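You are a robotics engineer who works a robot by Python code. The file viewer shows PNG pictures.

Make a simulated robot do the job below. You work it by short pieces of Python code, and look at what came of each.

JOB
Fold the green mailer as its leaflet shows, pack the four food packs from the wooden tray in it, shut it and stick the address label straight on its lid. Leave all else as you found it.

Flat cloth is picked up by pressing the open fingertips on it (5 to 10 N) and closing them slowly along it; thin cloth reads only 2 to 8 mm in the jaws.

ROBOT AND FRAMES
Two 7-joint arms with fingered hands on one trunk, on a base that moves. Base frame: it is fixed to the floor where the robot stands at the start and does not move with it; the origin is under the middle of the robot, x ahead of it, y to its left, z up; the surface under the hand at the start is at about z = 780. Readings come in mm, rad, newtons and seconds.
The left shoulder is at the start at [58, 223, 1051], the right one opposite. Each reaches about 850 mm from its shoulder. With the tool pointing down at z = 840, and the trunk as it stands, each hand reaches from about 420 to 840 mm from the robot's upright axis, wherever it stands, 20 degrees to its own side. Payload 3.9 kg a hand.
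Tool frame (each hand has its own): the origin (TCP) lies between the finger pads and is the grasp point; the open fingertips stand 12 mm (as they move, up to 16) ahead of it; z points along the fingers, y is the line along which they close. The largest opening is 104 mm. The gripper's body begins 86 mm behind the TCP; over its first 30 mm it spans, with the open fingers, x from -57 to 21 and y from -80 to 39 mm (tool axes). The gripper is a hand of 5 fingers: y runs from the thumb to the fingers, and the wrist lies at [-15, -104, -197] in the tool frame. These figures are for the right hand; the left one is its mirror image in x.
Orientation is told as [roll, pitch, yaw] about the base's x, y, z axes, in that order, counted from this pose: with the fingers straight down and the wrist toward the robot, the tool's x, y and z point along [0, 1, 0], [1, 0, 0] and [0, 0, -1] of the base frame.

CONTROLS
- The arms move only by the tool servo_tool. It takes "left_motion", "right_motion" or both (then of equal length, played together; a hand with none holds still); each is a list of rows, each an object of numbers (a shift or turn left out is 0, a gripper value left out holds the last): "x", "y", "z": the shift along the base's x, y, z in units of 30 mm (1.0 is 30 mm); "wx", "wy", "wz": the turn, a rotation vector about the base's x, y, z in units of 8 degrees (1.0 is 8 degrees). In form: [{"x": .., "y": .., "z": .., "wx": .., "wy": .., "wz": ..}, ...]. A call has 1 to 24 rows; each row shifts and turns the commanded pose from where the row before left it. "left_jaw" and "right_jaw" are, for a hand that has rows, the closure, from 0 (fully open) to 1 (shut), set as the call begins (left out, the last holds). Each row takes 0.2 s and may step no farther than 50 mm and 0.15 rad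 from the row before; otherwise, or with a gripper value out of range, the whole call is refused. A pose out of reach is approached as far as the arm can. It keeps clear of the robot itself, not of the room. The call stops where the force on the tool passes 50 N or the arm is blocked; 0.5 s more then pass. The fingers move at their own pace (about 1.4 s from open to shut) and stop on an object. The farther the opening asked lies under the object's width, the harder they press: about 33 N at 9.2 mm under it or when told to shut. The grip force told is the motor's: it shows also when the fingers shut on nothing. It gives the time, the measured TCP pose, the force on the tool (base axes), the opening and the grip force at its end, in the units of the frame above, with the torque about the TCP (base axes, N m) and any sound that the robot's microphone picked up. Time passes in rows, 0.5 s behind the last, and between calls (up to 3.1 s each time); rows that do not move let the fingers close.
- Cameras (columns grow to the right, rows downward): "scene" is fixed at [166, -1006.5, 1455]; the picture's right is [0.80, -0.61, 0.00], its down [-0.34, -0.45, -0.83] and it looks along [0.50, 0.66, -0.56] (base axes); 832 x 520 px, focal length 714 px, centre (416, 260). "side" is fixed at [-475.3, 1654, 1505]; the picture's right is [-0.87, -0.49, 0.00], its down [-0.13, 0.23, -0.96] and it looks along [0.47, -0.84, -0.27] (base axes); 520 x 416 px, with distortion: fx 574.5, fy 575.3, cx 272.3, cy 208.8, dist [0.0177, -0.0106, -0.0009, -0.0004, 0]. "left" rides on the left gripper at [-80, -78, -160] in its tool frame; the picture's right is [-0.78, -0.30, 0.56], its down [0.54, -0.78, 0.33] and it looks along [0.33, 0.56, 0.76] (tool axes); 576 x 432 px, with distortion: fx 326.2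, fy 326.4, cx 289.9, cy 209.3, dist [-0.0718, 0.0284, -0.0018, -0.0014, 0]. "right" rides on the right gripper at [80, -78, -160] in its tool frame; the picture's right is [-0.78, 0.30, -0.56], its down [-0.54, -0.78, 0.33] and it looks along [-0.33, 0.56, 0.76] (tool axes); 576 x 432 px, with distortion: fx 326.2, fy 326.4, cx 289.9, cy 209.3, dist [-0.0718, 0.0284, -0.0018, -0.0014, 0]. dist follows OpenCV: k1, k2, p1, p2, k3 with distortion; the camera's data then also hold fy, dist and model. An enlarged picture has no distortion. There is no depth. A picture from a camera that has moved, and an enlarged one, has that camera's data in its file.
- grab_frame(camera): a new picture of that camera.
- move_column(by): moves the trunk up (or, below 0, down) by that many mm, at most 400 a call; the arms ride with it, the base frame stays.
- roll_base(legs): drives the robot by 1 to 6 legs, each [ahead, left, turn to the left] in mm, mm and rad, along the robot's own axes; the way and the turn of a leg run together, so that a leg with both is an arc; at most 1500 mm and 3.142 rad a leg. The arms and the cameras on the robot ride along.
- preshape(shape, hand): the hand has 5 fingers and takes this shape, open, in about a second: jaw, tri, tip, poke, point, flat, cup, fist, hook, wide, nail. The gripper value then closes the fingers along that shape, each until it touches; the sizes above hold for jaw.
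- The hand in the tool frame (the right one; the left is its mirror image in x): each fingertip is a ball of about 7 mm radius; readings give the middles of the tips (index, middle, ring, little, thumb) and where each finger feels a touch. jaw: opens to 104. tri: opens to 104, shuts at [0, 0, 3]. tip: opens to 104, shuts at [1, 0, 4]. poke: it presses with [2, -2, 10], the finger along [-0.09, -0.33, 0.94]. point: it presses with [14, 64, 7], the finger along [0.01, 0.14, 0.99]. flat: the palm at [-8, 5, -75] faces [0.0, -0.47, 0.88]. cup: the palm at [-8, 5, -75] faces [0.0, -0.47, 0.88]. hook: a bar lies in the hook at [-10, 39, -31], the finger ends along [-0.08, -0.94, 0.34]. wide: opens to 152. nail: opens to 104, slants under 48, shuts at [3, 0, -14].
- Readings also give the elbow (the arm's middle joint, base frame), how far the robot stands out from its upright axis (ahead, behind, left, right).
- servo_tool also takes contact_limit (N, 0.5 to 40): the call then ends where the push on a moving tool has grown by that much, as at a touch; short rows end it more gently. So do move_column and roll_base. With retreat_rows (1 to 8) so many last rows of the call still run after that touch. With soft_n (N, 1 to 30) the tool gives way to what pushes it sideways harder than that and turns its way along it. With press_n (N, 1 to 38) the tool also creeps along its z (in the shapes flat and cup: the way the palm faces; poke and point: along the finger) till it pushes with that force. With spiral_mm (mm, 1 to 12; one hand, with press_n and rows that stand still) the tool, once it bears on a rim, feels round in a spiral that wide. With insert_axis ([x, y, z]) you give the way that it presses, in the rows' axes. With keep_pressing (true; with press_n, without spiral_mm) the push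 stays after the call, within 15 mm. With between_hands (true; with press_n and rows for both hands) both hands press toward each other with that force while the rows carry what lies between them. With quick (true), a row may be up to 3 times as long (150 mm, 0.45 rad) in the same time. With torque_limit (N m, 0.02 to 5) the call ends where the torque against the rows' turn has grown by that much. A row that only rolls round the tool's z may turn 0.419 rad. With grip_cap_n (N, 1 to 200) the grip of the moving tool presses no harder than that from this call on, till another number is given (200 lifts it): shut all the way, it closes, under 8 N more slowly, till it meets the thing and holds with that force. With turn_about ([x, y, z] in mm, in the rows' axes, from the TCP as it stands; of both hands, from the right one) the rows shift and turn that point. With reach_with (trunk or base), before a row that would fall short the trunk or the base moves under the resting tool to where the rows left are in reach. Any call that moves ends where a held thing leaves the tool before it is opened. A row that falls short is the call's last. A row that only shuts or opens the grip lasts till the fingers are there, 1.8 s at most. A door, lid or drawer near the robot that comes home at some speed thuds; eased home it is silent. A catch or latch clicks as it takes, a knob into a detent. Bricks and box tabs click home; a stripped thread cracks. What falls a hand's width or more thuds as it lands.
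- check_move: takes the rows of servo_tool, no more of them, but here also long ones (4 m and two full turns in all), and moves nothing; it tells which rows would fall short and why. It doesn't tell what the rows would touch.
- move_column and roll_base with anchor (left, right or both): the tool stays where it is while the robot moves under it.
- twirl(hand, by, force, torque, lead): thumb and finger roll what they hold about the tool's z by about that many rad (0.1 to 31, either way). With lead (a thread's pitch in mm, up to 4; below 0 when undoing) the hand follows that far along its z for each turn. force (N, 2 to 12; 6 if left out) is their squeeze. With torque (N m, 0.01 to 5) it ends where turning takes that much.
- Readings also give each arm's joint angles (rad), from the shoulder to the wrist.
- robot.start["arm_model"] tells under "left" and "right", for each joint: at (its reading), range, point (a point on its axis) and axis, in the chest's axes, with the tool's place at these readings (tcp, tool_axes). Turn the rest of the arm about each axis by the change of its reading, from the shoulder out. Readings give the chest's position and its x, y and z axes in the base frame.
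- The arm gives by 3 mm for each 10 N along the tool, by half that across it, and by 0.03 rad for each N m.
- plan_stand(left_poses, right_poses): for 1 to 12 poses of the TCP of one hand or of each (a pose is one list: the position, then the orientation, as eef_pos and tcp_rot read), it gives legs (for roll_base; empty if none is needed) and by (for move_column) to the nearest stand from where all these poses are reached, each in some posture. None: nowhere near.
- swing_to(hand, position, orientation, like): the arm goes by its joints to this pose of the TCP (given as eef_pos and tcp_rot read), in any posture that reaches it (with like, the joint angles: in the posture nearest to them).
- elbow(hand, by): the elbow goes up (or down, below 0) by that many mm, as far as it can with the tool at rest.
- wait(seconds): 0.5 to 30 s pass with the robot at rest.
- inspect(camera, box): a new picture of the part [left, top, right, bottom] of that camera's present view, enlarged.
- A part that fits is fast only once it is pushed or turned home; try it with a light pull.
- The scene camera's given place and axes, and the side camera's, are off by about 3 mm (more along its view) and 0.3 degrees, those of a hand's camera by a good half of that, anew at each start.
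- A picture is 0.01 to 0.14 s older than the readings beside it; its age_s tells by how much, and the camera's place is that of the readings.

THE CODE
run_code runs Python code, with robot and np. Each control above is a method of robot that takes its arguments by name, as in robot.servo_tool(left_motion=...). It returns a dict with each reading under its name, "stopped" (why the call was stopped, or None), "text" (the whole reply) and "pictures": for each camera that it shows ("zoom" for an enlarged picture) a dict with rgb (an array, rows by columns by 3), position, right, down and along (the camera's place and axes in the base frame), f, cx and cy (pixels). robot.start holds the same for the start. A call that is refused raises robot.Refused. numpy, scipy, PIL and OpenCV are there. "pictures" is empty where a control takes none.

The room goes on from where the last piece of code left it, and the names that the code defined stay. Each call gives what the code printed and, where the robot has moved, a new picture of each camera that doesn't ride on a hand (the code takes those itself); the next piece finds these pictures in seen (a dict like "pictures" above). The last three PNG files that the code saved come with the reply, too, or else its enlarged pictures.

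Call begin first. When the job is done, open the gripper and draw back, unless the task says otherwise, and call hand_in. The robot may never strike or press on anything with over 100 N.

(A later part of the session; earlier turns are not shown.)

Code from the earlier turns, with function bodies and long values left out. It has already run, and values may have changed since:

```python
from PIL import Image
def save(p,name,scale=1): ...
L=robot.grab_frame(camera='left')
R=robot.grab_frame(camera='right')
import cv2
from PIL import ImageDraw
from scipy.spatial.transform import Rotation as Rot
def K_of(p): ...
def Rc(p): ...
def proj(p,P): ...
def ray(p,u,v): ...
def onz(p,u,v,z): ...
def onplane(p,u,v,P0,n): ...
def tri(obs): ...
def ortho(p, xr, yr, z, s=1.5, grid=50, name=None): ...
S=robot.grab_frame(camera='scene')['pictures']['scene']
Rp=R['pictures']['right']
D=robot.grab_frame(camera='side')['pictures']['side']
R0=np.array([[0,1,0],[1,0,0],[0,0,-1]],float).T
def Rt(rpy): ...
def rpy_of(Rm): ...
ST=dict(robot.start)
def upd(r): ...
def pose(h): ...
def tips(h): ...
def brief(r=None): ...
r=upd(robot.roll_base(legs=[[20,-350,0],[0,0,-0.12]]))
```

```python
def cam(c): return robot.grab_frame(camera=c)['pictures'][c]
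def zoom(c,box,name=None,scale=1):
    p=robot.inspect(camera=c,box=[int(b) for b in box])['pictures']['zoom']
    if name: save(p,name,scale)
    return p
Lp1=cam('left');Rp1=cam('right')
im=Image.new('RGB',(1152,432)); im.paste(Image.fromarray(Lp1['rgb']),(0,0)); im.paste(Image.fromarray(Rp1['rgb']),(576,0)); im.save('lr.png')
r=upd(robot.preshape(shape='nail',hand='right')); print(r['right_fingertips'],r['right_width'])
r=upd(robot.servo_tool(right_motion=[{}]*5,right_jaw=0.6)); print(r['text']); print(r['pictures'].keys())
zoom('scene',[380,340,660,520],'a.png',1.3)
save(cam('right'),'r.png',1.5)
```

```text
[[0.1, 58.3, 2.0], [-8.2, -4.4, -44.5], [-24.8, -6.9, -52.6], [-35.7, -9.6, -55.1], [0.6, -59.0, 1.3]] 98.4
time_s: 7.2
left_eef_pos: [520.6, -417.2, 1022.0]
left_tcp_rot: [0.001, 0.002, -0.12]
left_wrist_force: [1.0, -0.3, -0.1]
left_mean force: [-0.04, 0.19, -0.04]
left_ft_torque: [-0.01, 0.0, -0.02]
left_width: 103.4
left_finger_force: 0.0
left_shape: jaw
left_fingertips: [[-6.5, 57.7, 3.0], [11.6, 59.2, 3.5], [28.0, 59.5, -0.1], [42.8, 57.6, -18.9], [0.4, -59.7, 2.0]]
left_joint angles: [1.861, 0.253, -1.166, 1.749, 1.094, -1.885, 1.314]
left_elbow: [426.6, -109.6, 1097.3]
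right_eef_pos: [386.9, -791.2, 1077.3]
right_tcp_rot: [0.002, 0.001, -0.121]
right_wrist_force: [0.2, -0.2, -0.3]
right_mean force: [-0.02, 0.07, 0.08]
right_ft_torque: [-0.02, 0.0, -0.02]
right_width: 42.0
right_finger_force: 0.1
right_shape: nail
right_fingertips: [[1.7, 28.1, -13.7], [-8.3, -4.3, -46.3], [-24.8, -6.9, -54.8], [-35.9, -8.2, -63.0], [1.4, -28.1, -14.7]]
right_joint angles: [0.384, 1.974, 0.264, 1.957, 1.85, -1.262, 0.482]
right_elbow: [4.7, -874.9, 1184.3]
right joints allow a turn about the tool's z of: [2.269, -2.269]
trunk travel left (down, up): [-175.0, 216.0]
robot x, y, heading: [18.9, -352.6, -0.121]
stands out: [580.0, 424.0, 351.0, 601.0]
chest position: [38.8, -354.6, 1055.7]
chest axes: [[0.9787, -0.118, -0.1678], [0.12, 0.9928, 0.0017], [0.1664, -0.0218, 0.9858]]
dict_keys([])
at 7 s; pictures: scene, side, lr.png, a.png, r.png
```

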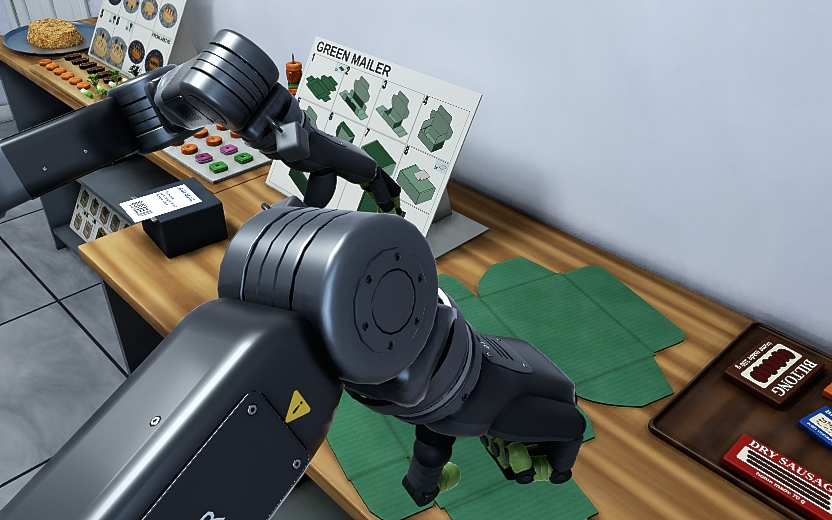

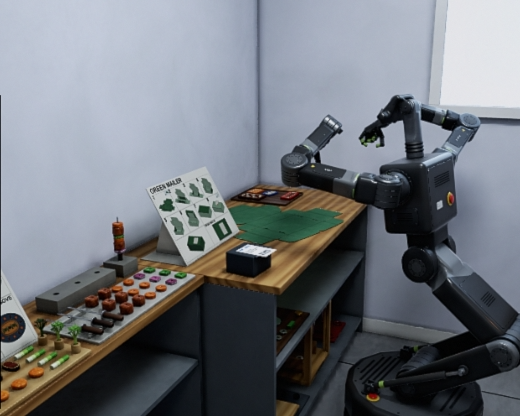

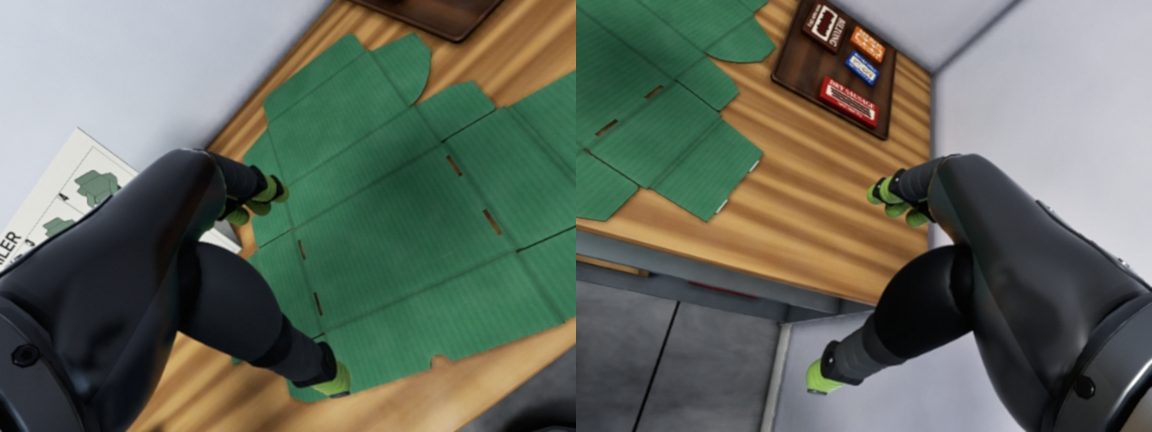

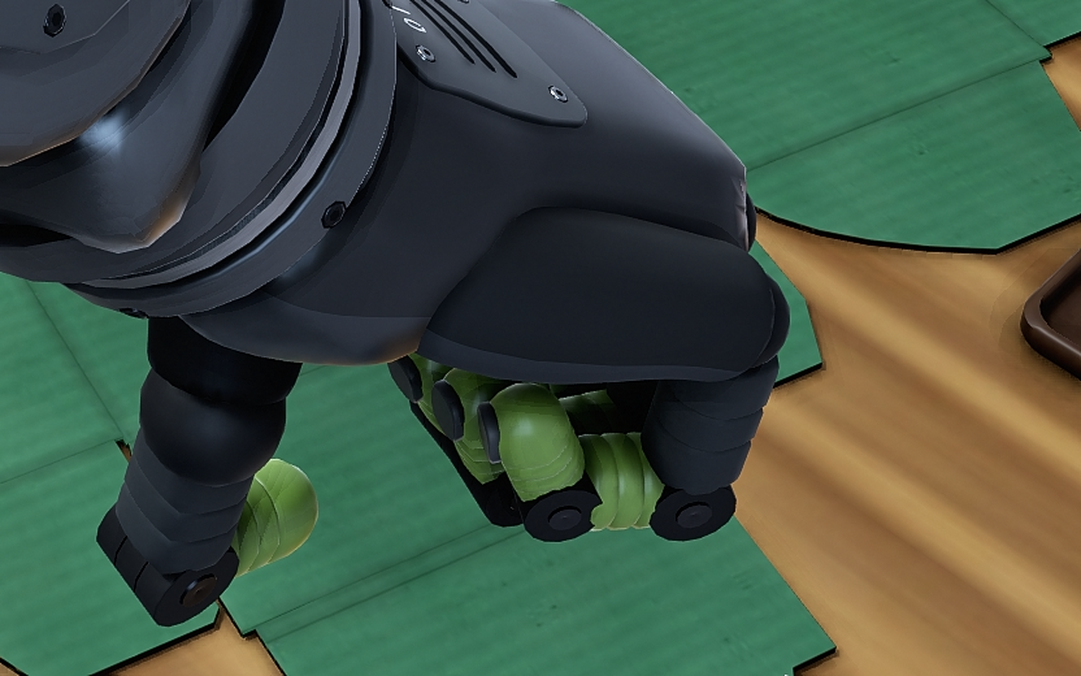

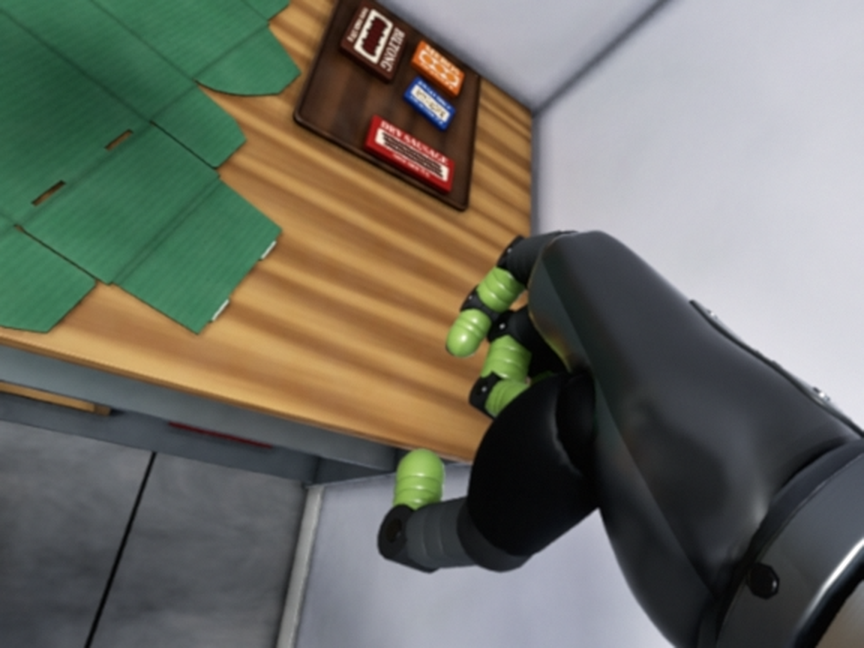

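```python
from scipy.spatial.transform import Slerp
CMD={h:pose(h) for h in('left','right')}
def sync(h=None):
    for k in ([h] if h else ['left','right']): CMD[k]=pose(k)
def RD(r,p,y): return Rt(np.radians([r,p,y]))
def rows_for(start,seq):
    rows=[];p,Rm=start
    for q,Q in seq:
        d=(np.array(q)-p)/30; w=np.degrees(Rot.from_matrix(Q@Rm.T).as_rotvec())/8
        rows.append(dict(x=float(d[0]),y=float(d[1]),z=float(d[2]),wx=float(w[0]),wy=float(w[1]),wz=float(w[2])))
        p,Rm=np.array(q,float),Q
    return rows
def nsteps(a,b,step,astep):
    return max(1,int(np.ceil(np.linalg.norm(np.array(b[0])-a[0])/step-1e-6)),int(np.ceil(np.degrees(Rot.from_matrix(b[1]@a[1].T).magnitude())/astep-1e-6)))
def interp(a,b,n):
    rv=Rot.from_matrix(b[1]@a[1].T).as_rotvec()
    return [(a[0]+(np.array(b[0],float)-a[0])*t,Rot.from_rotvec(rv*t).as_matrix()@a[1]) for t in np.arange(1,n+1)/n]
def norm_wp(h,w,prev):
    if isinstance(w,tuple) and len(w)==2: return (np.array(w[0],float),prev[1] if w[1] is None else w[1])
    return (np.array(w,float),prev[1])
def plan(left=None,right=None,step=30,astep=7):
    W={h:(w if isinstance(w,list) and not np.isscalar(w[0]) else [w]) for h,w in(('left',left),('right',right)) if w is not None}
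    m=max(len(w) for w in W.values()); cur={h:CMD[h] for h in W}; seq={h:[] for h in W}
    for i in range(m):
        nx={h:(norm_wp(h,W[h][i],cur[h]) if i<len(W[h]) else cur[h]) for h in W}
        n=max(nsteps(cur[h],nx[h],step,astep) for h in W)
        for h in W: seq[h]+=interp(cur[h],nx[h],n); cur[h]=nx[h]
    return seq
LOG=[]
def go(left=None,right=None,step=30,astep=7,hold=0,quiet=False,**kw):
    seq=plan(left,right,step,astep)
    for h in seq: seq[h]+= [seq[h][-1]]*hold
    n=len(next(iter(seq.values())))
    for i in range(0,n,24):
        args={h+'_motion':rows_for(CMD[h],seq[h][i:i+24]) for h in seq}
        r=upd(robot.servo_tool(**args,**kw)); LOG.append(r['text'])
        for h in seq: CMD[h]=seq[h][i:i+24][-1]
        bad=False
        if r['stopped']:
            for h in seq: sync(h)
            bad=True
        else:
            for h in seq:
                e=np.linalg.norm(pose(h)[0]-CMD[h][0]); ea=np.degrees(Rot.from_matrix(pose(h)[1]@CMD[h][1].T).magnitude())
                if e>8 or ea>4:
                    print('!! off',h,round(e,1),round(ea,1)); bad=True
        if bad:
            print(extra(r)); break
    if not quiet: brief(); 
    ex=extra(r)
    if ex and not bad and not quiet: print(ex)
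    return r
KNOWN=('time_s','left_eef','left_tcp','left_wrist','left_ft','left_width','left_finger_force','left_shape','left_fingertips','left_joint','left_elbow','right_eef','right_tcp','right_wrist','right_ft','right_width','right_finger_force','right_shape','right_fingertips','right_joint','right_elbow','trunk travel','robot x','stands out','chest','left joints allow','right joints allow')
def extra(r): return '\n'.join(l for l in r['text'].split('\n') if not l.startswith(KNOWN))
def check(left=None,right=None):
    seq=plan(left,right,1e4,170)
    r=robot.check_move(**{h+'_motion':rows_for(CMD[h],seq[h]) for h in seq}); return r['text']
print(check(left=([520,-200,1000],RD(0,0,-10)),right=([480,-620,1000],RD(0,0,-10))))
r=go(left=([520,-200,1000],RD(0,0,-10)),right=([480,-620,1000],RD(0,0,-10)))
for i in range(3):
    r=upd(robot.servo_tool(left_motion=[{}]*2,right_motion=[{}]*2)); print(r['left_eef_pos'],r['right_eef_pos'])
def both(name='lr.png'):
    a=cam('left');b=cam('right')
    im=Image.new('RGB',(1152,432)); im.paste(Image.fromarray(a['rgb']),(0,0)); im.paste(Image.fromarray(b['rgb']),(576,0)); im=im.resize((1536,576),Image.LANCZOS); im.save(name); return a,b
Lp2,Rp2=both()
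```

```text
every row is in reach
left fingertips at the last pose, as now bent (base frame): [[574.0, -215.0, 997.0], [577.0, -198.0, 996.0], [581.0, -182.0, 1000.0], [581.0, -167.0, 1019.0], [459.0, -189.0, 998.0]]
right fingertips at the last pose, as now bent (base frame): [[508.0, -623.0, 1013.0], [475.0, -628.0, 1046.0], [469.0, -643.0, 1054.0], [466.0, -654.0, 1061.0], [453.0, -614.0, 1014.0]]
L p=[ 517.9 -198.9  999.2] rpy=[ 0.  -0.1 -9.8] F=[-0.3  0.3  0.1] w=103.4 g=0.0 elb=[ 325.  102. 1088.]
R p=[ 480.3 -619.6  998.6] rpy=[ -0.2  -0.1 -10. ] F=[ 0.1  0.2 -0.2] w=42.0 g=0.1 elb=[ 148. -809. 1263.]
t=10.0 stopped=None
[518.0, -198.8, 999.1] [480.4, -619.5, 998.7]
[518.0, -198.9, 999.1] [480.4, -619.5, 998.6]
[518.0, -198.8, 999.1] [480.4, -619.5, 998.6]
at 12 s; pictures: scene, side, lr.png
```

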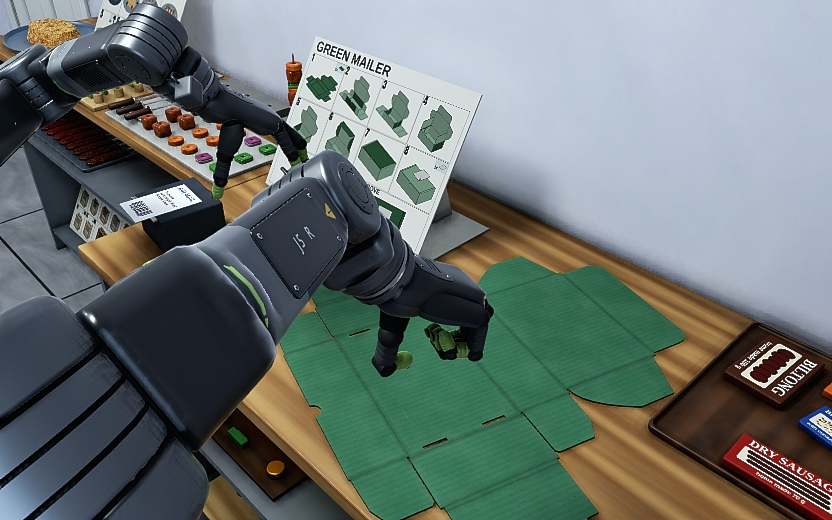

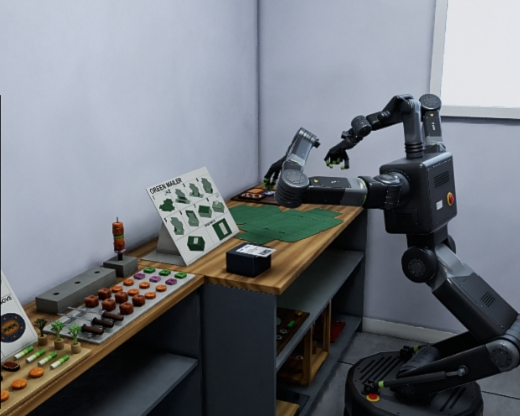

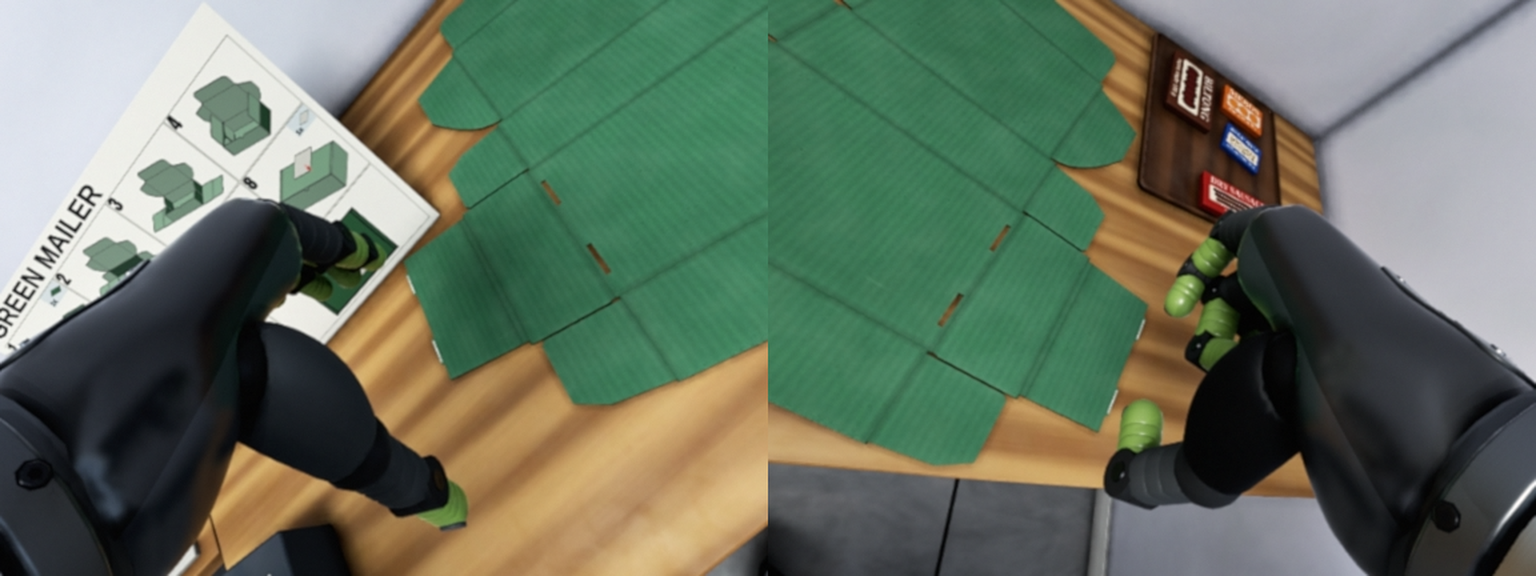

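```python
import time
class Frame:
    def __init__(s,x,y,deg,z=780): s.o=np.array([x,y,z],float); s.deg=deg; s.R=Rot.from_euler('z',deg,degrees=True).as_matrix()
    def w(s,P): return np.asarray(P,float)@s.R.T+s.o
    def l(s,P): return (np.asarray(P,float)-s.o)@s.R
    def __repr__(s): return f'Frame({s.o[0]:.1f},{s.o[1]:.1f},{s.deg:.2f},{s.o[2]:.1f})'
def tiles(c,n=2,box=None):
    W,H={'scene':(832,520),'side':(520,416)}.get(c,(576,432))
    x0,y0,x1,y1=box or (0,0,W,H); out=[]
    for i in range(n):
        for j in range(n):
            w=(x1-x0)/n;h=(y1-y0)/n
            out.append(zoom(c,[max(0,x0+i*w-8),max(0,y0+j*h-6),min(W,x0+(i+1)*w+8),min(H,y0+(j+1)*h+6)]))
    return out
def orthoF(ps,F,ur,vr,h,s=2,grid=20,name=None):
    if isinstance(ps,dict): ps=[ps]
    us=np.arange(ur[1],ur[0],-1/s); vs=np.arange(vr[1],vr[0],-1/s)
    V,U=np.meshgrid(vs,us); P=F.w(np.stack([U.ravel(),V.ravel(),np.full(U.size,h)],1))
    out=np.zeros(U.shape+(3,),np.uint8)
    for p in ps:
        uv=proj(p,P).astype(np.float32); a=uv[:,0].reshape(U.shape); b=uv[:,1].reshape(U.shape)
        im=cv2.remap(p['rgb'],a,b,cv2.INTER_CUBIC); H,W=p['rgb'].shape[:2]
        m=(a>2)&(a<W-3)&(b>2)&(b<H-3); out[m]=im[m]
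    im=Image.fromarray(out); d=ImageDraw.Draw(im,'RGBA')
    if grid:
        for x in np.arange(np.ceil(ur[0]/grid)*grid,ur[1],grid):
            r=(ur[1]-x)*s; d.line([(0,r),(im.width,r)],fill=(255,255,255,45)); d.text((2,r-10),str(int(x)),fill=(255,255,0))
        for y in np.arange(np.ceil(vr[0]/grid)*grid,vr[1],grid):
            c=(vr[1]-y)*s; d.line([(c,0),(c,im.height)],fill=(255,255,255,45)); d.text((c+2,2),str(int(y)),fill=(255,255,0))
    if name: im.save(name)
    return im
B=Frame(608,-445,-10.6)
t=time.time(); TL=tiles('left',2); TR=tiles('right',2); print(time.time()-t, TL[0]['rgb'].shape)
orthoF(TL,B,(-180,400),(-310,310),3,s=2,name='a.png'); orthoF(TR,B,(-180,400),(-310,310),3,s=2,name='b.png')
orthoF(S,B,(-180,400),(-310,310),3,s=2,name='c.png')
```

```text
5.964295864105225 (435, 576, 3)
at 12 s; pictures: a.png, b.png, c.png
```

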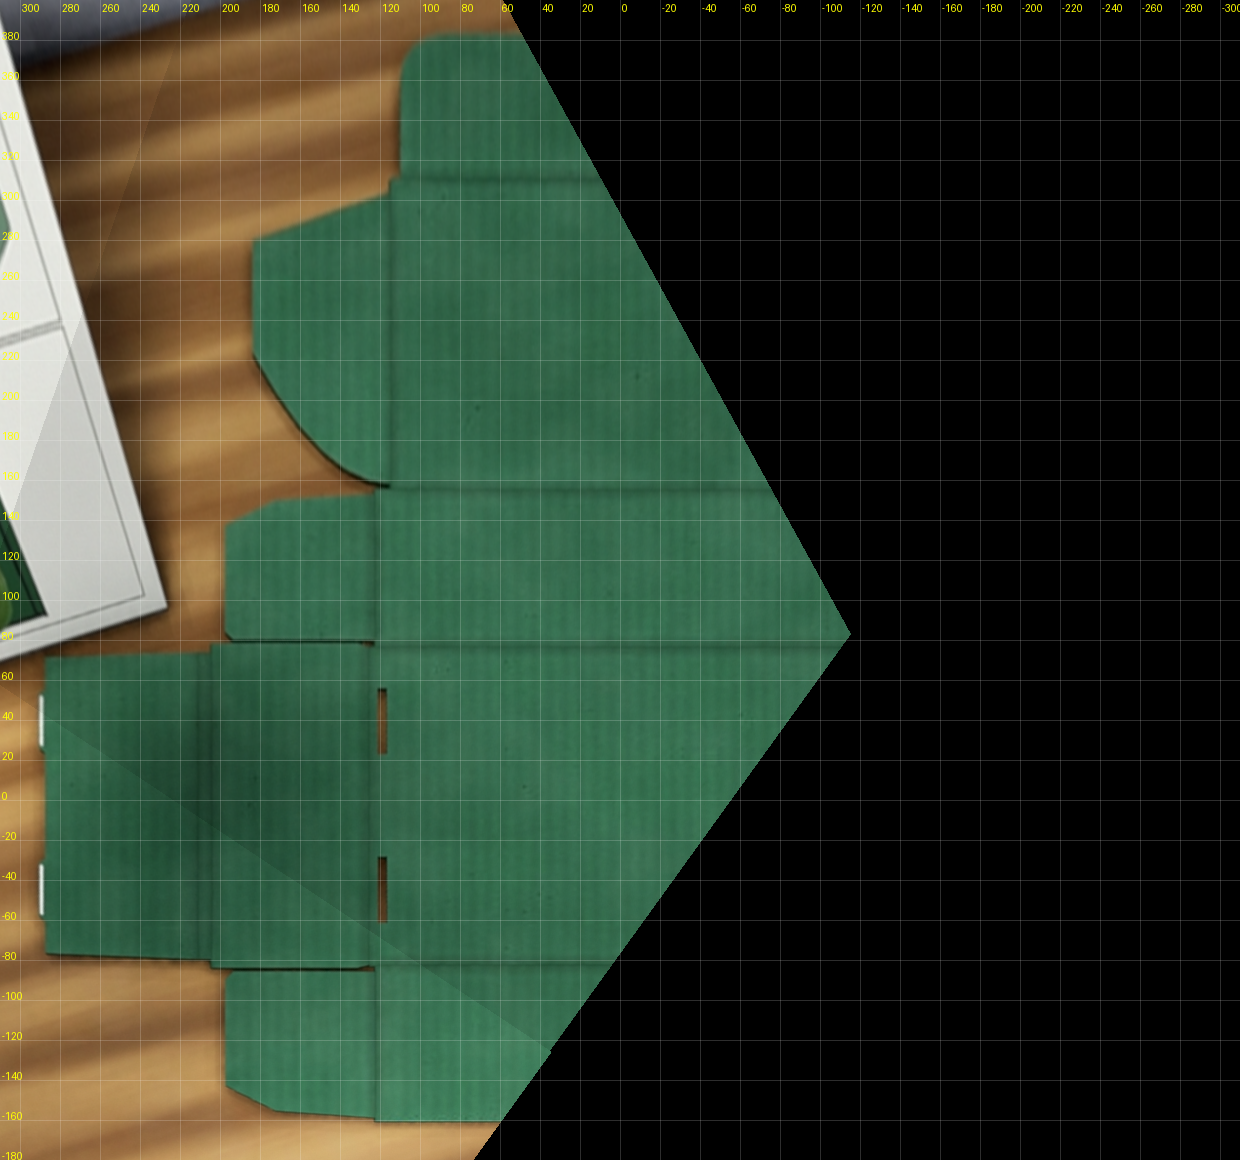

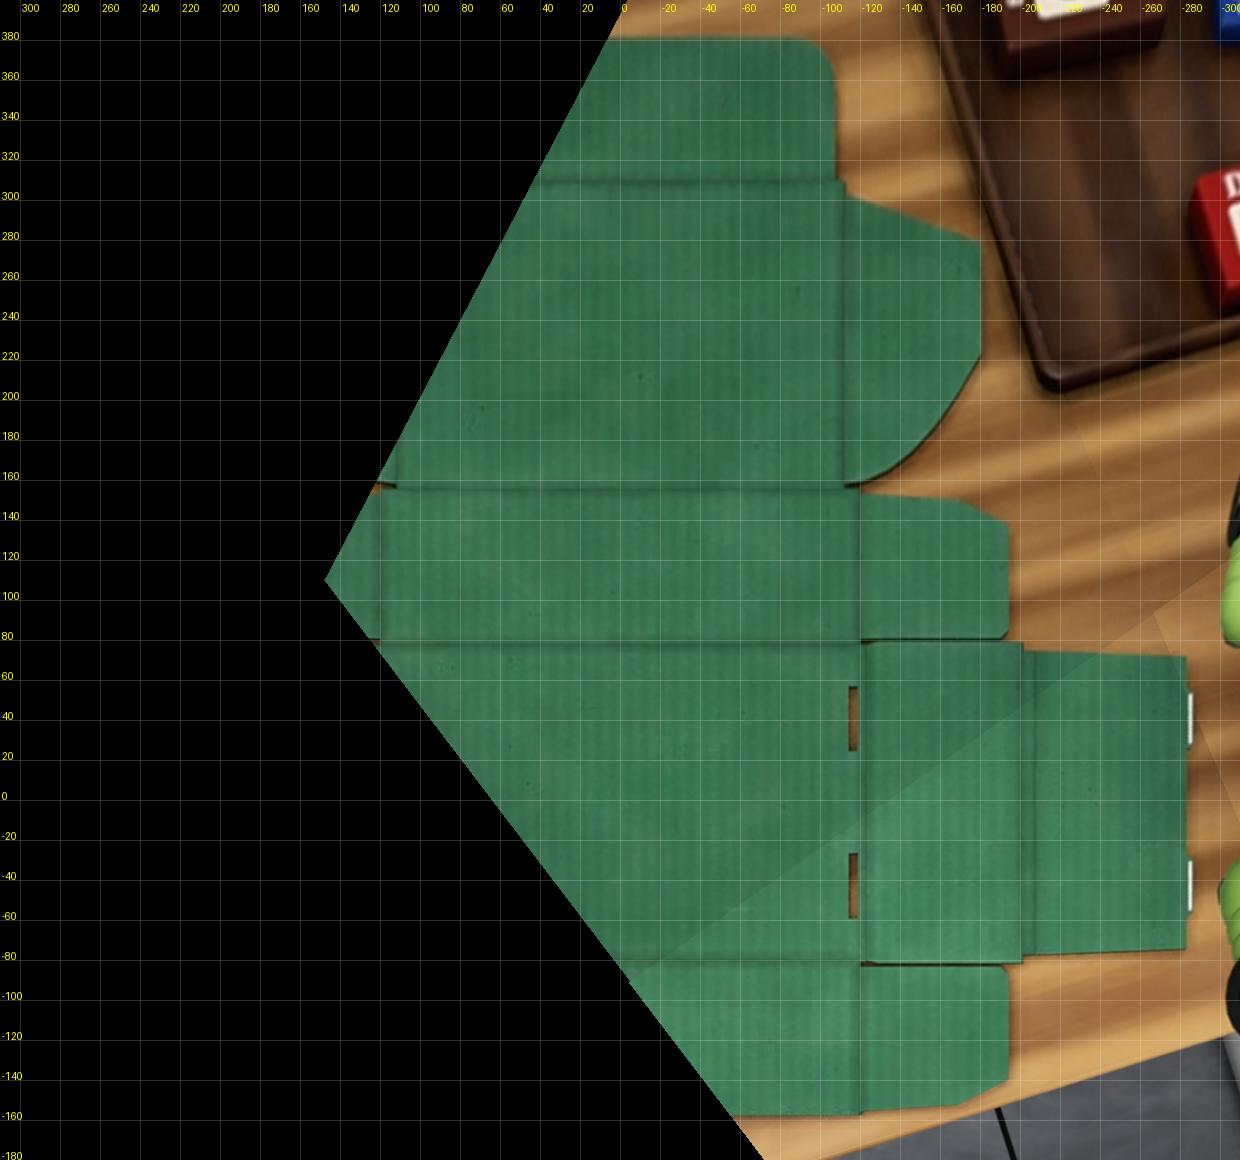

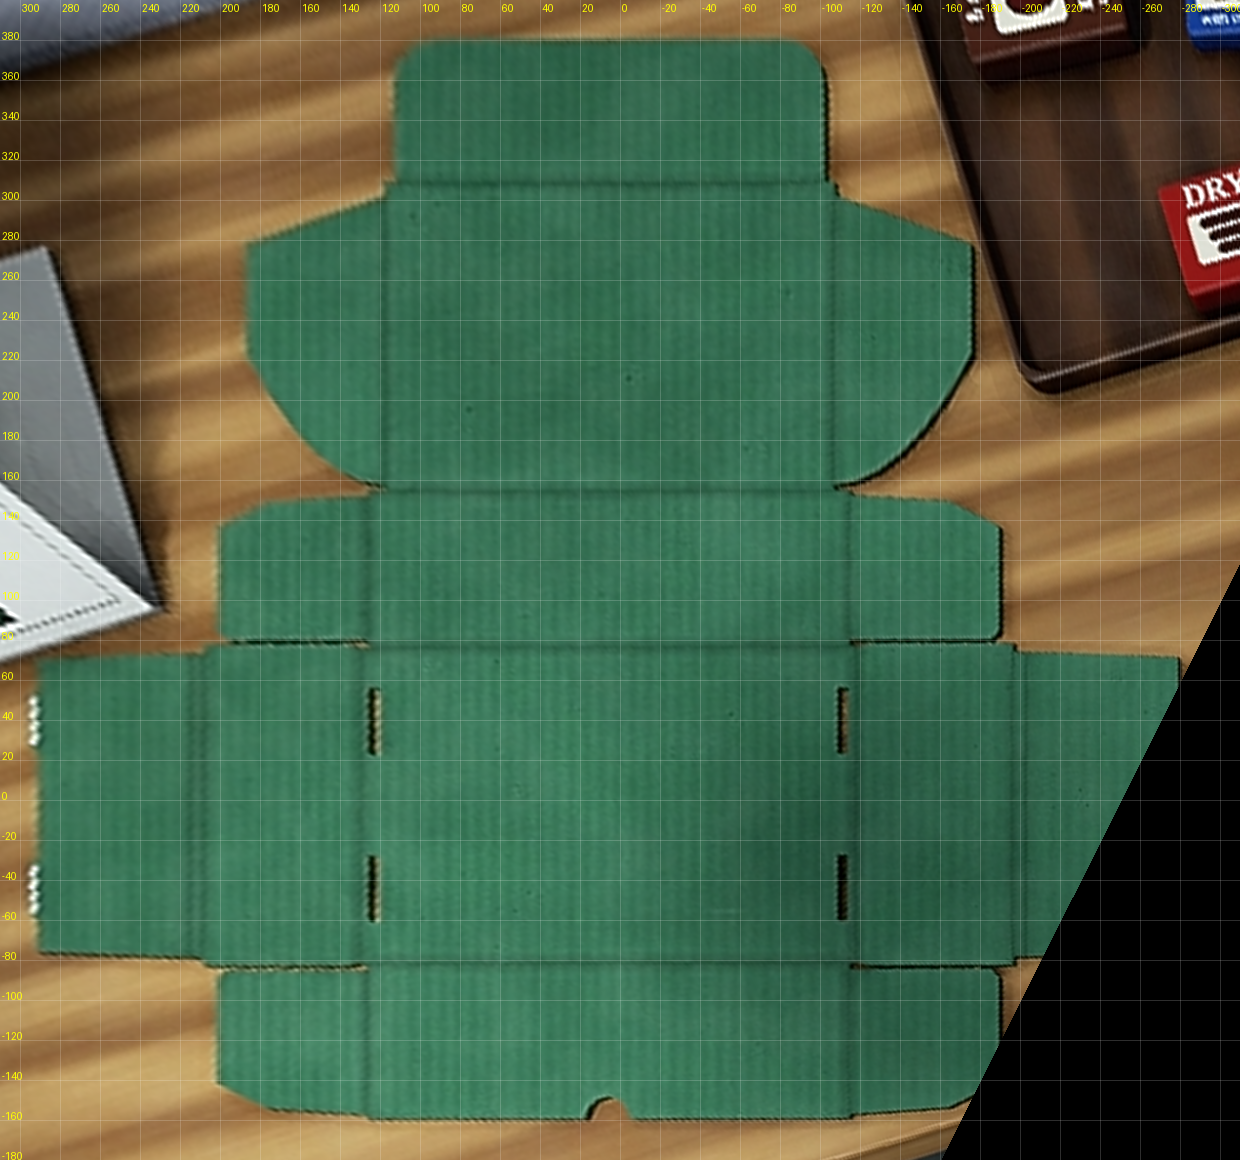

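```python
B=Frame(*B.w([-2,1,0])[:2],-10.6); print(B)
zoom('scene',[360,300,500,390],'a.png',1.3)
r=upd(robot.preshape(shape='poke',hand='left')); print(r['left_fingertips'],r['left_width'])
sync()
def tipl(h,i=0): return np.array(ST[h+'_fingertips'][i],float)
def at(h,P,Rm,i=0,off=None):
    o=tipl(h,i) if off is None else np.array(off,float)
    return (np.array(P,float)-Rm@o,Rm)
Rl=RD(0,0,-10)
go(left=at('left',[500,-200,810],Rl))
r=go(left=at('left',[500,-200,775],Rl),step=3,contact_limit=2)
print(tips('left')[0]); print(r['text'])
go(left=at('left',[500,-200,810],Rl))
```

```text
Frame(606.2,-443.6,-10.60,780.0)
[[-1.4, 12.3, 5.8], [8.7, -2.6, -45.9], [25.2, -6.5, -52.0], [38.3, -7.8, -56.3], [-36.9, 38.9, -31.3]] 0.0
L p=[ 488.3 -196.7  817.8] rpy=[ -0.1   0.  -10.1] F=[-0.5  0.3  0.9] w=0.0 g=0.1 elb=[ 297.  126. 1010.]
R p=[ 480.5 -619.4  998.7] rpy=[ -0.3  -0.1 -10. ] F=[-0.5 -0.1 -0.2] w=42.0 g=0.0 elb=[ 148. -809. 1261.]
t=15.0 stopped=None
stopped in row 14 (left hand): the force on the tool changed by as much as was asked; the commanded pose now lies on the row's line, as far along as the tool got
L p=[ 502.9 -198.7  787.3] rpy=[ -0.1   0.  -10.1] F=[0.3 0.4 0. ] w=0.0 g=0.1 elb=[ 298.  122. 1007.]
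R p=[ 480.7 -619.5  998.5] rpy=[ -0.3  -0.1 -10. ] F=[ 0.6 -0.5 -0.4] w=42.0 g=0.0 elb=[ 152. -810. 1264.]
t=18.2 stopped=stopped in row 14 (left hand): the force on the tool changed by as much as was asked; the commanded pose now lies on the row's line, as far along as the tool got
[ 491.8 -201.5  789.9]
time_s: 18.2
left_eef_pos: [502.9, -198.7, 787.3]
left_tcp_rot: [-0.001, 0.0, -0.177]
left_wrist_force: [0.3, 0.4, 0.0]
left_ft_torque: [0.0, 0.02, -0.05]
left_width: 0.0
left_finger_force: 0.1
left_shape: poke
left_fingertips: [[-4.7, -10.4, -2.6], [8.8, -3.0, -47.6], [24.3, -7.2, -55.3], [37.1, -9.1, -61.7], [-16.2, 6.1, -38.1]]
left_joint angles: [1.454, 1.082, -1.485, 2.262, 0.756, -1.269, 1.227]
left_elbow: [298.0, 122.1, 1006.7]
right_eef_pos: [480.7, -619.5, 998.5]
right_tcp_rot: [-0.005, -0.001, -0.175]
right_wrist_force: [0.6, -0.5, -0.4]
right_ft_torque: [0.0, 0.0, 0.01]
right_width: 42.0
right_finger_force: 0.0
right_shape: nail
right_fingertips: [[1.7, 28.1, -13.7], [-8.3, -4.3, -46.3], [-24.8, -6.9, -54.8], [-35.9, -8.2, -63.0], [1.4, -28.1, -14.7]]
right_joint angles: [-0.305, 2.384, 0.719, 2.068, 1.613, -0.993, 1.203]
right_elbow: [152.1, -809.9, 1264.1]
left joints allow a turn about the tool's z of: [4.014, -1.745]
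trunk travel left (down, up): [-174.0, 217.0]
robot x, y, heading: [18.9, -352.6, -0.121]
stands out: [558.0, 424.0, 567.0, 516.0]
chest position: [38.9, -353.5, 1055.3]
chest axes: [[0.9784, -0.1183, -0.1694], [0.12, 0.9928, -0.0002], [0.1682, -0.0201, 0.9855]]
stopped in row 14 (left hand): the force on the tool changed by as much as was asked; the commanded pose now lies on the row's line, as far along as the tool got
L p=[ 509.3 -195.8  807.8] rpy=[  0.1   0.  -10.1] F=[0.1 0.  0.6] w=0.0 g=0.0 elb=[ 300.  122. 1010.]
R p=[ 480.4 -619.5  998.6] rpy=[ -0.3  -0.1 -10. ] F=[ 0.2  0.6 -0.4] w=42.0 g=0.1 elb=[ 152. -810. 1264.]
t=19.0 stopped=None
at 19 s; pictures: scene, side, a.png
```

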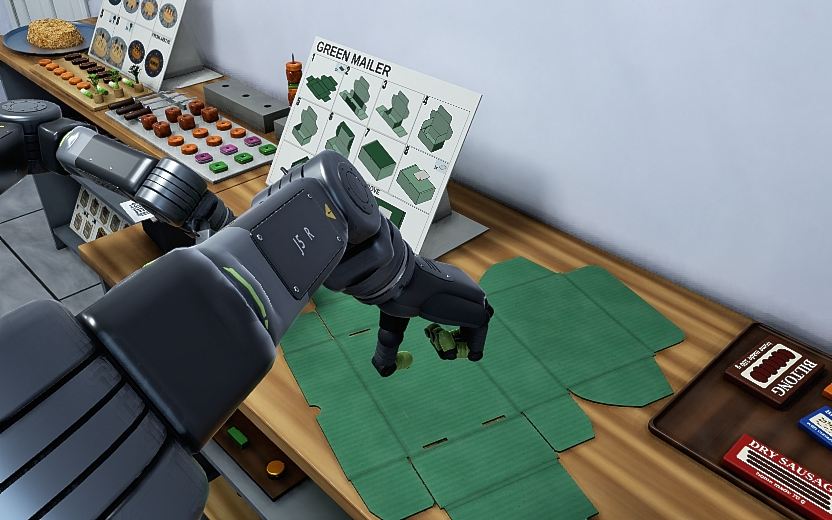

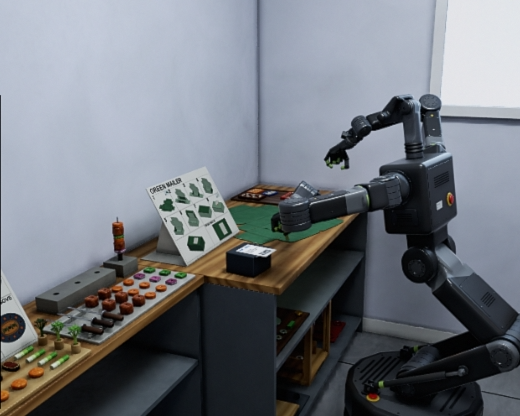

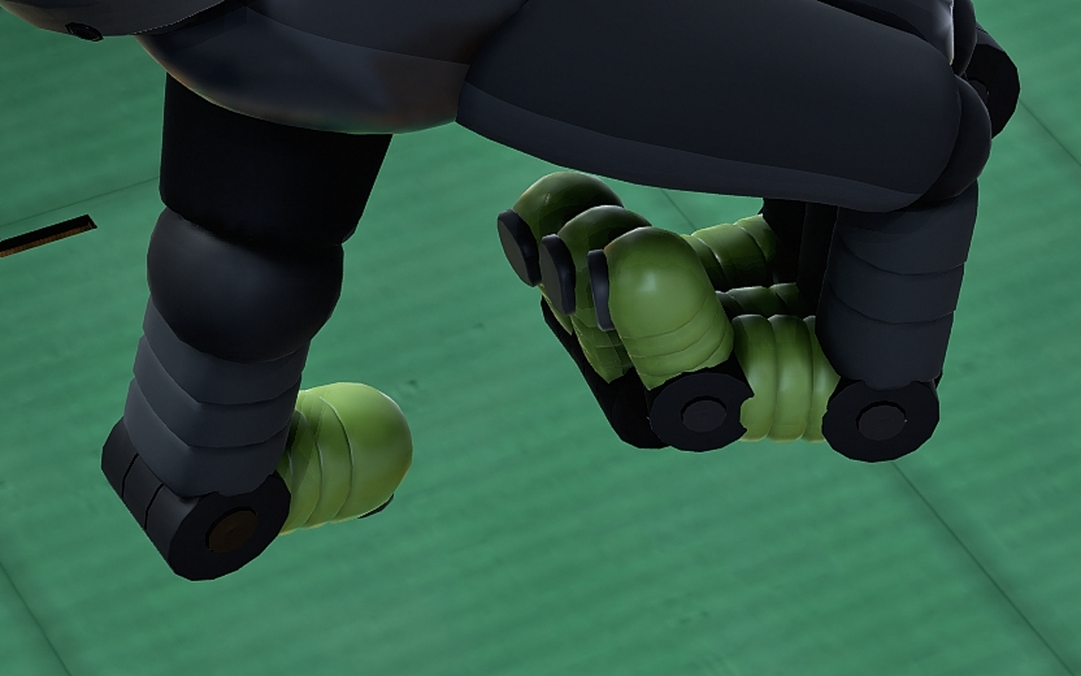

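```python
print(ST['left_fingertips'])
r=go(left=CMD['left'],hold=4,quiet=True); print(r['left_fingertips'])
print(LOG[-4])
for z in (795,792,790,789,788,787,786,785,784):
    r=go(left=([500,-200,z],Rl),step=10,hold=2,quiet=True)
    print(z,np.array(r['left_eef_pos']),tipl('left'),tips('left')[0],r.get('left_mean force'),[l for l in extra(r).split('\n') if 'mean' not in l])
    if r['left_mean force'][2]>6: break
go(left=([500,-200,810],Rl),hold=2); print(tipl('left'))
```

```text
[[-4.7, -10.4, -2.6], [8.8, -3.0, -47.6], [24.3, -7.2, -55.3], [37.1, -9.1, -61.7], [-16.2, 6.1, -38.1]]
[[-3.6, -9.8, -1.3], [8.8, -3.0, -47.6], [24.3, -7.2, -55.3], [37.1, -9.1, -61.7], [-15.7, 4.4, -38.0]]
time_s: 15.0
left_eef_pos: [488.3, -196.7, 817.8]
left_tcp_rot: [-0.001, 0.0, -0.177]
left_wrist_force: [-0.5, 0.3, 0.9]
left_ft_torque: [-0.01, 0.04, -0.01]
left_width: 0.0
left_finger_force: 0.1
left_shape: poke
left_fingertips: [[-3.5, -9.1, 0.3], [8.8, -3.0, -47.6], [24.3, -7.2, -55.3], [37.1, -9.1, -61.7], [-16.0, 5.6, -38.9]]
left_joint angles: [1.506, 1.108, -1.436, 2.335, 0.838, -1.342, 1.227]
left_elbow: [297.3, 125.6, 1010.1]
right_eef_pos: [480.5, -619.4, 998.7]
right_tcp_rot: [-0.005, -0.001, -0.175]
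right_wrist_force: [-0.5, -0.1, -0.2]
right_ft_torque: [0.0, 0.03, 0.03]
right_width: 42.0
right_finger_force: 0.0
right_shape: nail
right_fingertips: [[1.7, 28.1, -13.7], [-8.3, -4.3, -46.3], [-24.8, -6.9, -54.8], [-35.9, -8.2, -63.0], [1.4, -28.1, -14.7]]
right_joint angles: [-0.3, 2.382, 0.721, 2.068, 1.616, -0.997, 1.199]
right_elbow: [148.3, -809.0, 1260.7]
left joints allow a turn about the tool's z of: [4.014, -1.745]
trunk travel left (down, up): [-175.0, 216.0]
robot x, y, heading: [18.9, -352.6, -0.121]
stands out: [558.0, 425.0, 572.0, 516.0]
chest position: [40.1, -354.0, 1054.3]
chest axes: [[0.9782, -0.1182, -0.1709], [0.1199, 0.9928, -0.0003], [0.1697, -0.0202, 0.9853]]
795 [ 500.5 -198.8  795.6] [-3.6 -9.8 -1.3] [ 490.2 -200.6  796.9] [-0.34, -0.03, 0.09] []
792 [ 498.6 -199.1  792.5] [ -4.4 -11.5  -1. ] [ 486.5 -201.4  793.5] [0.04, 0.05, 0.03] []
790 [ 501.1 -199.4  790.9] [ -4.4 -11.5  -1. ] [ 489.  -201.7  791.9] [0.35, -0.26, 0.42] []
789 [ 498.8 -198.3  789.1] [ -4.4 -11.5  -1. ] [ 486.7 -200.6  790.1] [0.03, -0.22, 0.16] []
788 [ 500.2 -197.8  787.6] [ -4.4 -11.5  -1. ] [ 488.1 -200.1  788.6] [-0.32, 0.26, -0.54] []
787 [ 499.5 -198.3  786.3] [ -4.4 -11.5  -1. ] [ 487.4 -200.6  787.3] [-0.21, -0.12, -0.01] ['left_touch: [[-6.0, -8.5, 6.9], -, -, -, -]']
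786 [ 498.9 -198.3  787.8] [-4.  -8.   0.2] [ 490.3 -200.8  787.6] [-0.37, 0.13, 3.7] ['left_touch: [[-6.9, -5.6, 8.2], -, -, -, -]']
785 [ 499.1 -200.4  789.8] [-3.2 -2.6  2.3] [ 496.  -203.1  787.5] [-2.89, 0.68, 9.14] ['left_touch: [[-5.3, -0.3, 9.9], -, -, -, -]']
L p=[ 499.5 -200.1  810.8] rpy=[  0.1  -0.1 -10.1] F=[ 0.6 -0.6 -0.2] w=0.0 g=0.0 elb=[ 302.  123. 1011.]
R p=[ 480.1 -619.9  999.2] rpy=[ -0.3  -0.1 -10. ] F=[0.1 0.  0.5] w=42.0 g=0.0 elb=[ 152. -810. 1264.]
t=29.2 stopped=None
left_mean force: [0.2, 0.19, 0.29]
right_mean force: [-0.23, -0.02, 0.2]
[-2.   3.2  4.5]
at 29 s; pictures: scene, side
```

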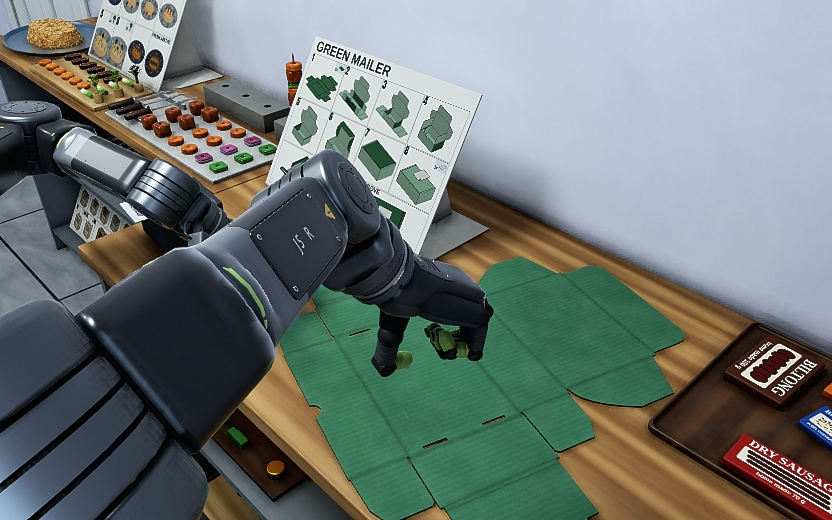

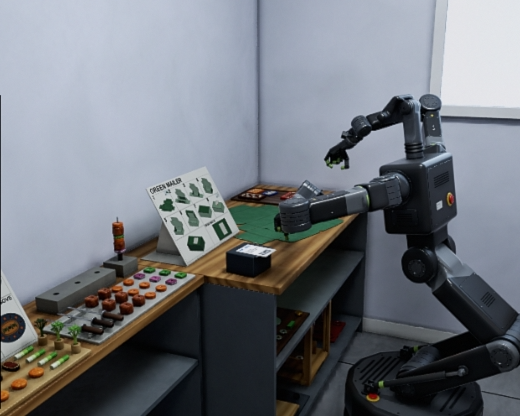

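```python
CAMP={'left':np.array([-80,-78,-160.]),'right':np.array([80,-78,-160.])}
CAMA={'left':np.array([0.33,0.56,0.76]),'right':np.array([-0.33,0.56,0.76])}
def unit(v): v=np.array(v,float); return v/np.linalg.norm(v)
def rot_between(a,b):
    a=unit(a);b=unit(b);c=np.cross(a,b);s=np.linalg.norm(c)
    return np.eye(3) if s<1e-9 else Rot.from_rotvec(c/s*np.arctan2(s,a@b)).as_matrix()
def lookat(h,T,d,dist,Rn):
    d=unit(d); Rm=rot_between(Rn@CAMA[h],d)@Rn
    return (np.array(T,float)-dist*d-Rm@CAMP[h],Rm)
go(left=([500,-200,950],Rl),quiet=True)
T=pose('right')[0]+[0,0,15]
w=lookat('left',T,[-0.17,-0.98,0],380,RD(0,-40,-70)); print(w[0],np.degrees(rpy_of(w[1])))
print(check(left=w))
```

```text
[ 529.1 -437.3  981.2] [  -2.2  -54.1 -117.3]
every row is in reach
left fingertips at the last pose, as now bent (base frame): [[524.0, -438.0, 981.0], [556.0, -407.0, 1007.0], [574.0, -407.0, 1008.0], [588.0, -407.0, 1010.0], [541.0, -403.0, 1003.0]]
at 31 s; pictures: scene, side
```

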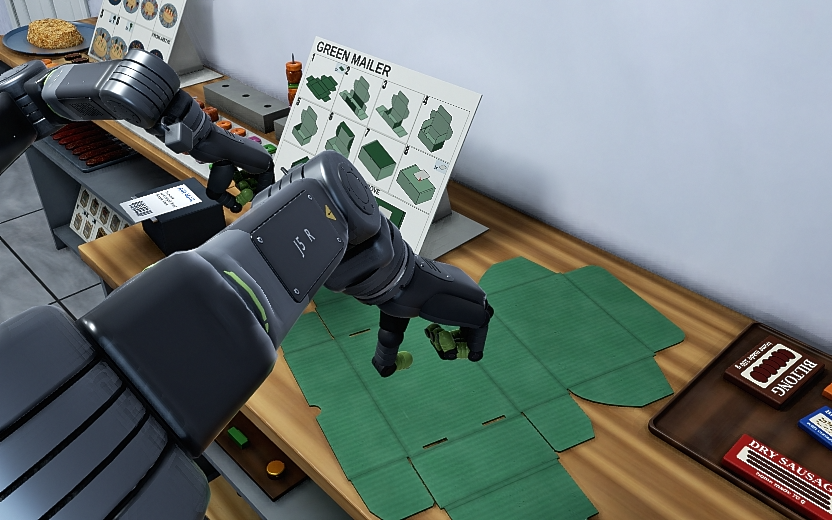

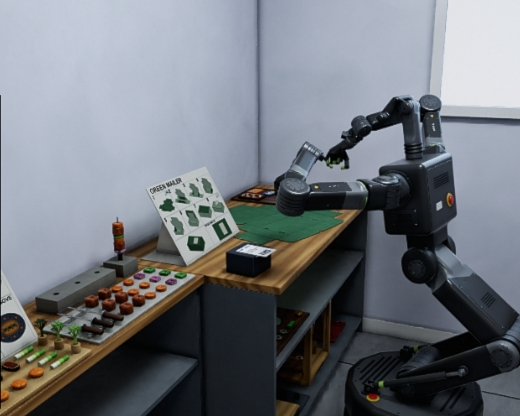

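```python
go(left=w)
def zoomat(c,P,half,name=None,scale=1):
    p=cam(c); uv=proj(p,P)[0]; H,W=p['rgb'].shape[:2]
    hx=half; hy=half*H/W
    x0=np.clip(uv[0]-hx,0,W-2*hx); y0=np.clip(uv[1]-hy,0,H-2*hy)
    return zoom(c,[x0,y0,x0+2*hx,y0+2*hy],name,scale)
def mark(p,pts,name,scale=1,rad=None,segs=None):
    im=Image.fromarray(p['rgb']); im=im.resize((int(im.width*scale),int(im.height*scale)),Image.LANCZOS); d=ImageDraw.Draw(im)
    if pts is not None:
        for u,v in proj(p,pts)*scale+(scale-1)/2: d.ellipse([u-3,v-3,u+3,v+3],outline=(255,0,0))
    for s in (segs or []):
        uv=proj(p,s)*scale+(scale-1)/2
        if (uv>-5000).all(): d.line([tuple(x) for x in uv],fill=(255,0,255))
    if name: im.save(name)
    return im
z=zoomat('left',pose('right')[0]+[0,0,30],75); mark(z,np.vstack([tips('right'),pose('right')[0]]),'a.png',2)
go(right=CMD['right'],hold=4,right_jaw=0.54,quiet=True); print(ST['right_width'],ST['right_fingertips'])
z=zoomat('left',pose('right')[0]+[0,0,30],75); mark(z,np.vstack([tips('right'),pose('right')[0]]),'b.png',2)
```

```text
L p=[ 527.6 -437.3  982. ] rpy=[  -2.4  -54.1 -117.2] F=[-0.2  0.7  0.5] w=0.0 g=0.2 elb=[405. -88. 930.]
R p=[ 479.  -621.7  998.7] rpy=[ -0.2  -0.1 -10. ] F=[-0.2  0.2  0.1] w=42.0 g=0.1 elb=[ 147. -809. 1262.]
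t=34.6 stopped=None
48.3 [[0.7, 30.4, -13.9], [-8.3, -4.3, -46.3], [-24.8, -6.9, -54.8], [-35.9, -8.2, -63.0], [0.6, -31.9, -14.1]]
at 37 s; pictures: scene, side, a.png, b.png
```

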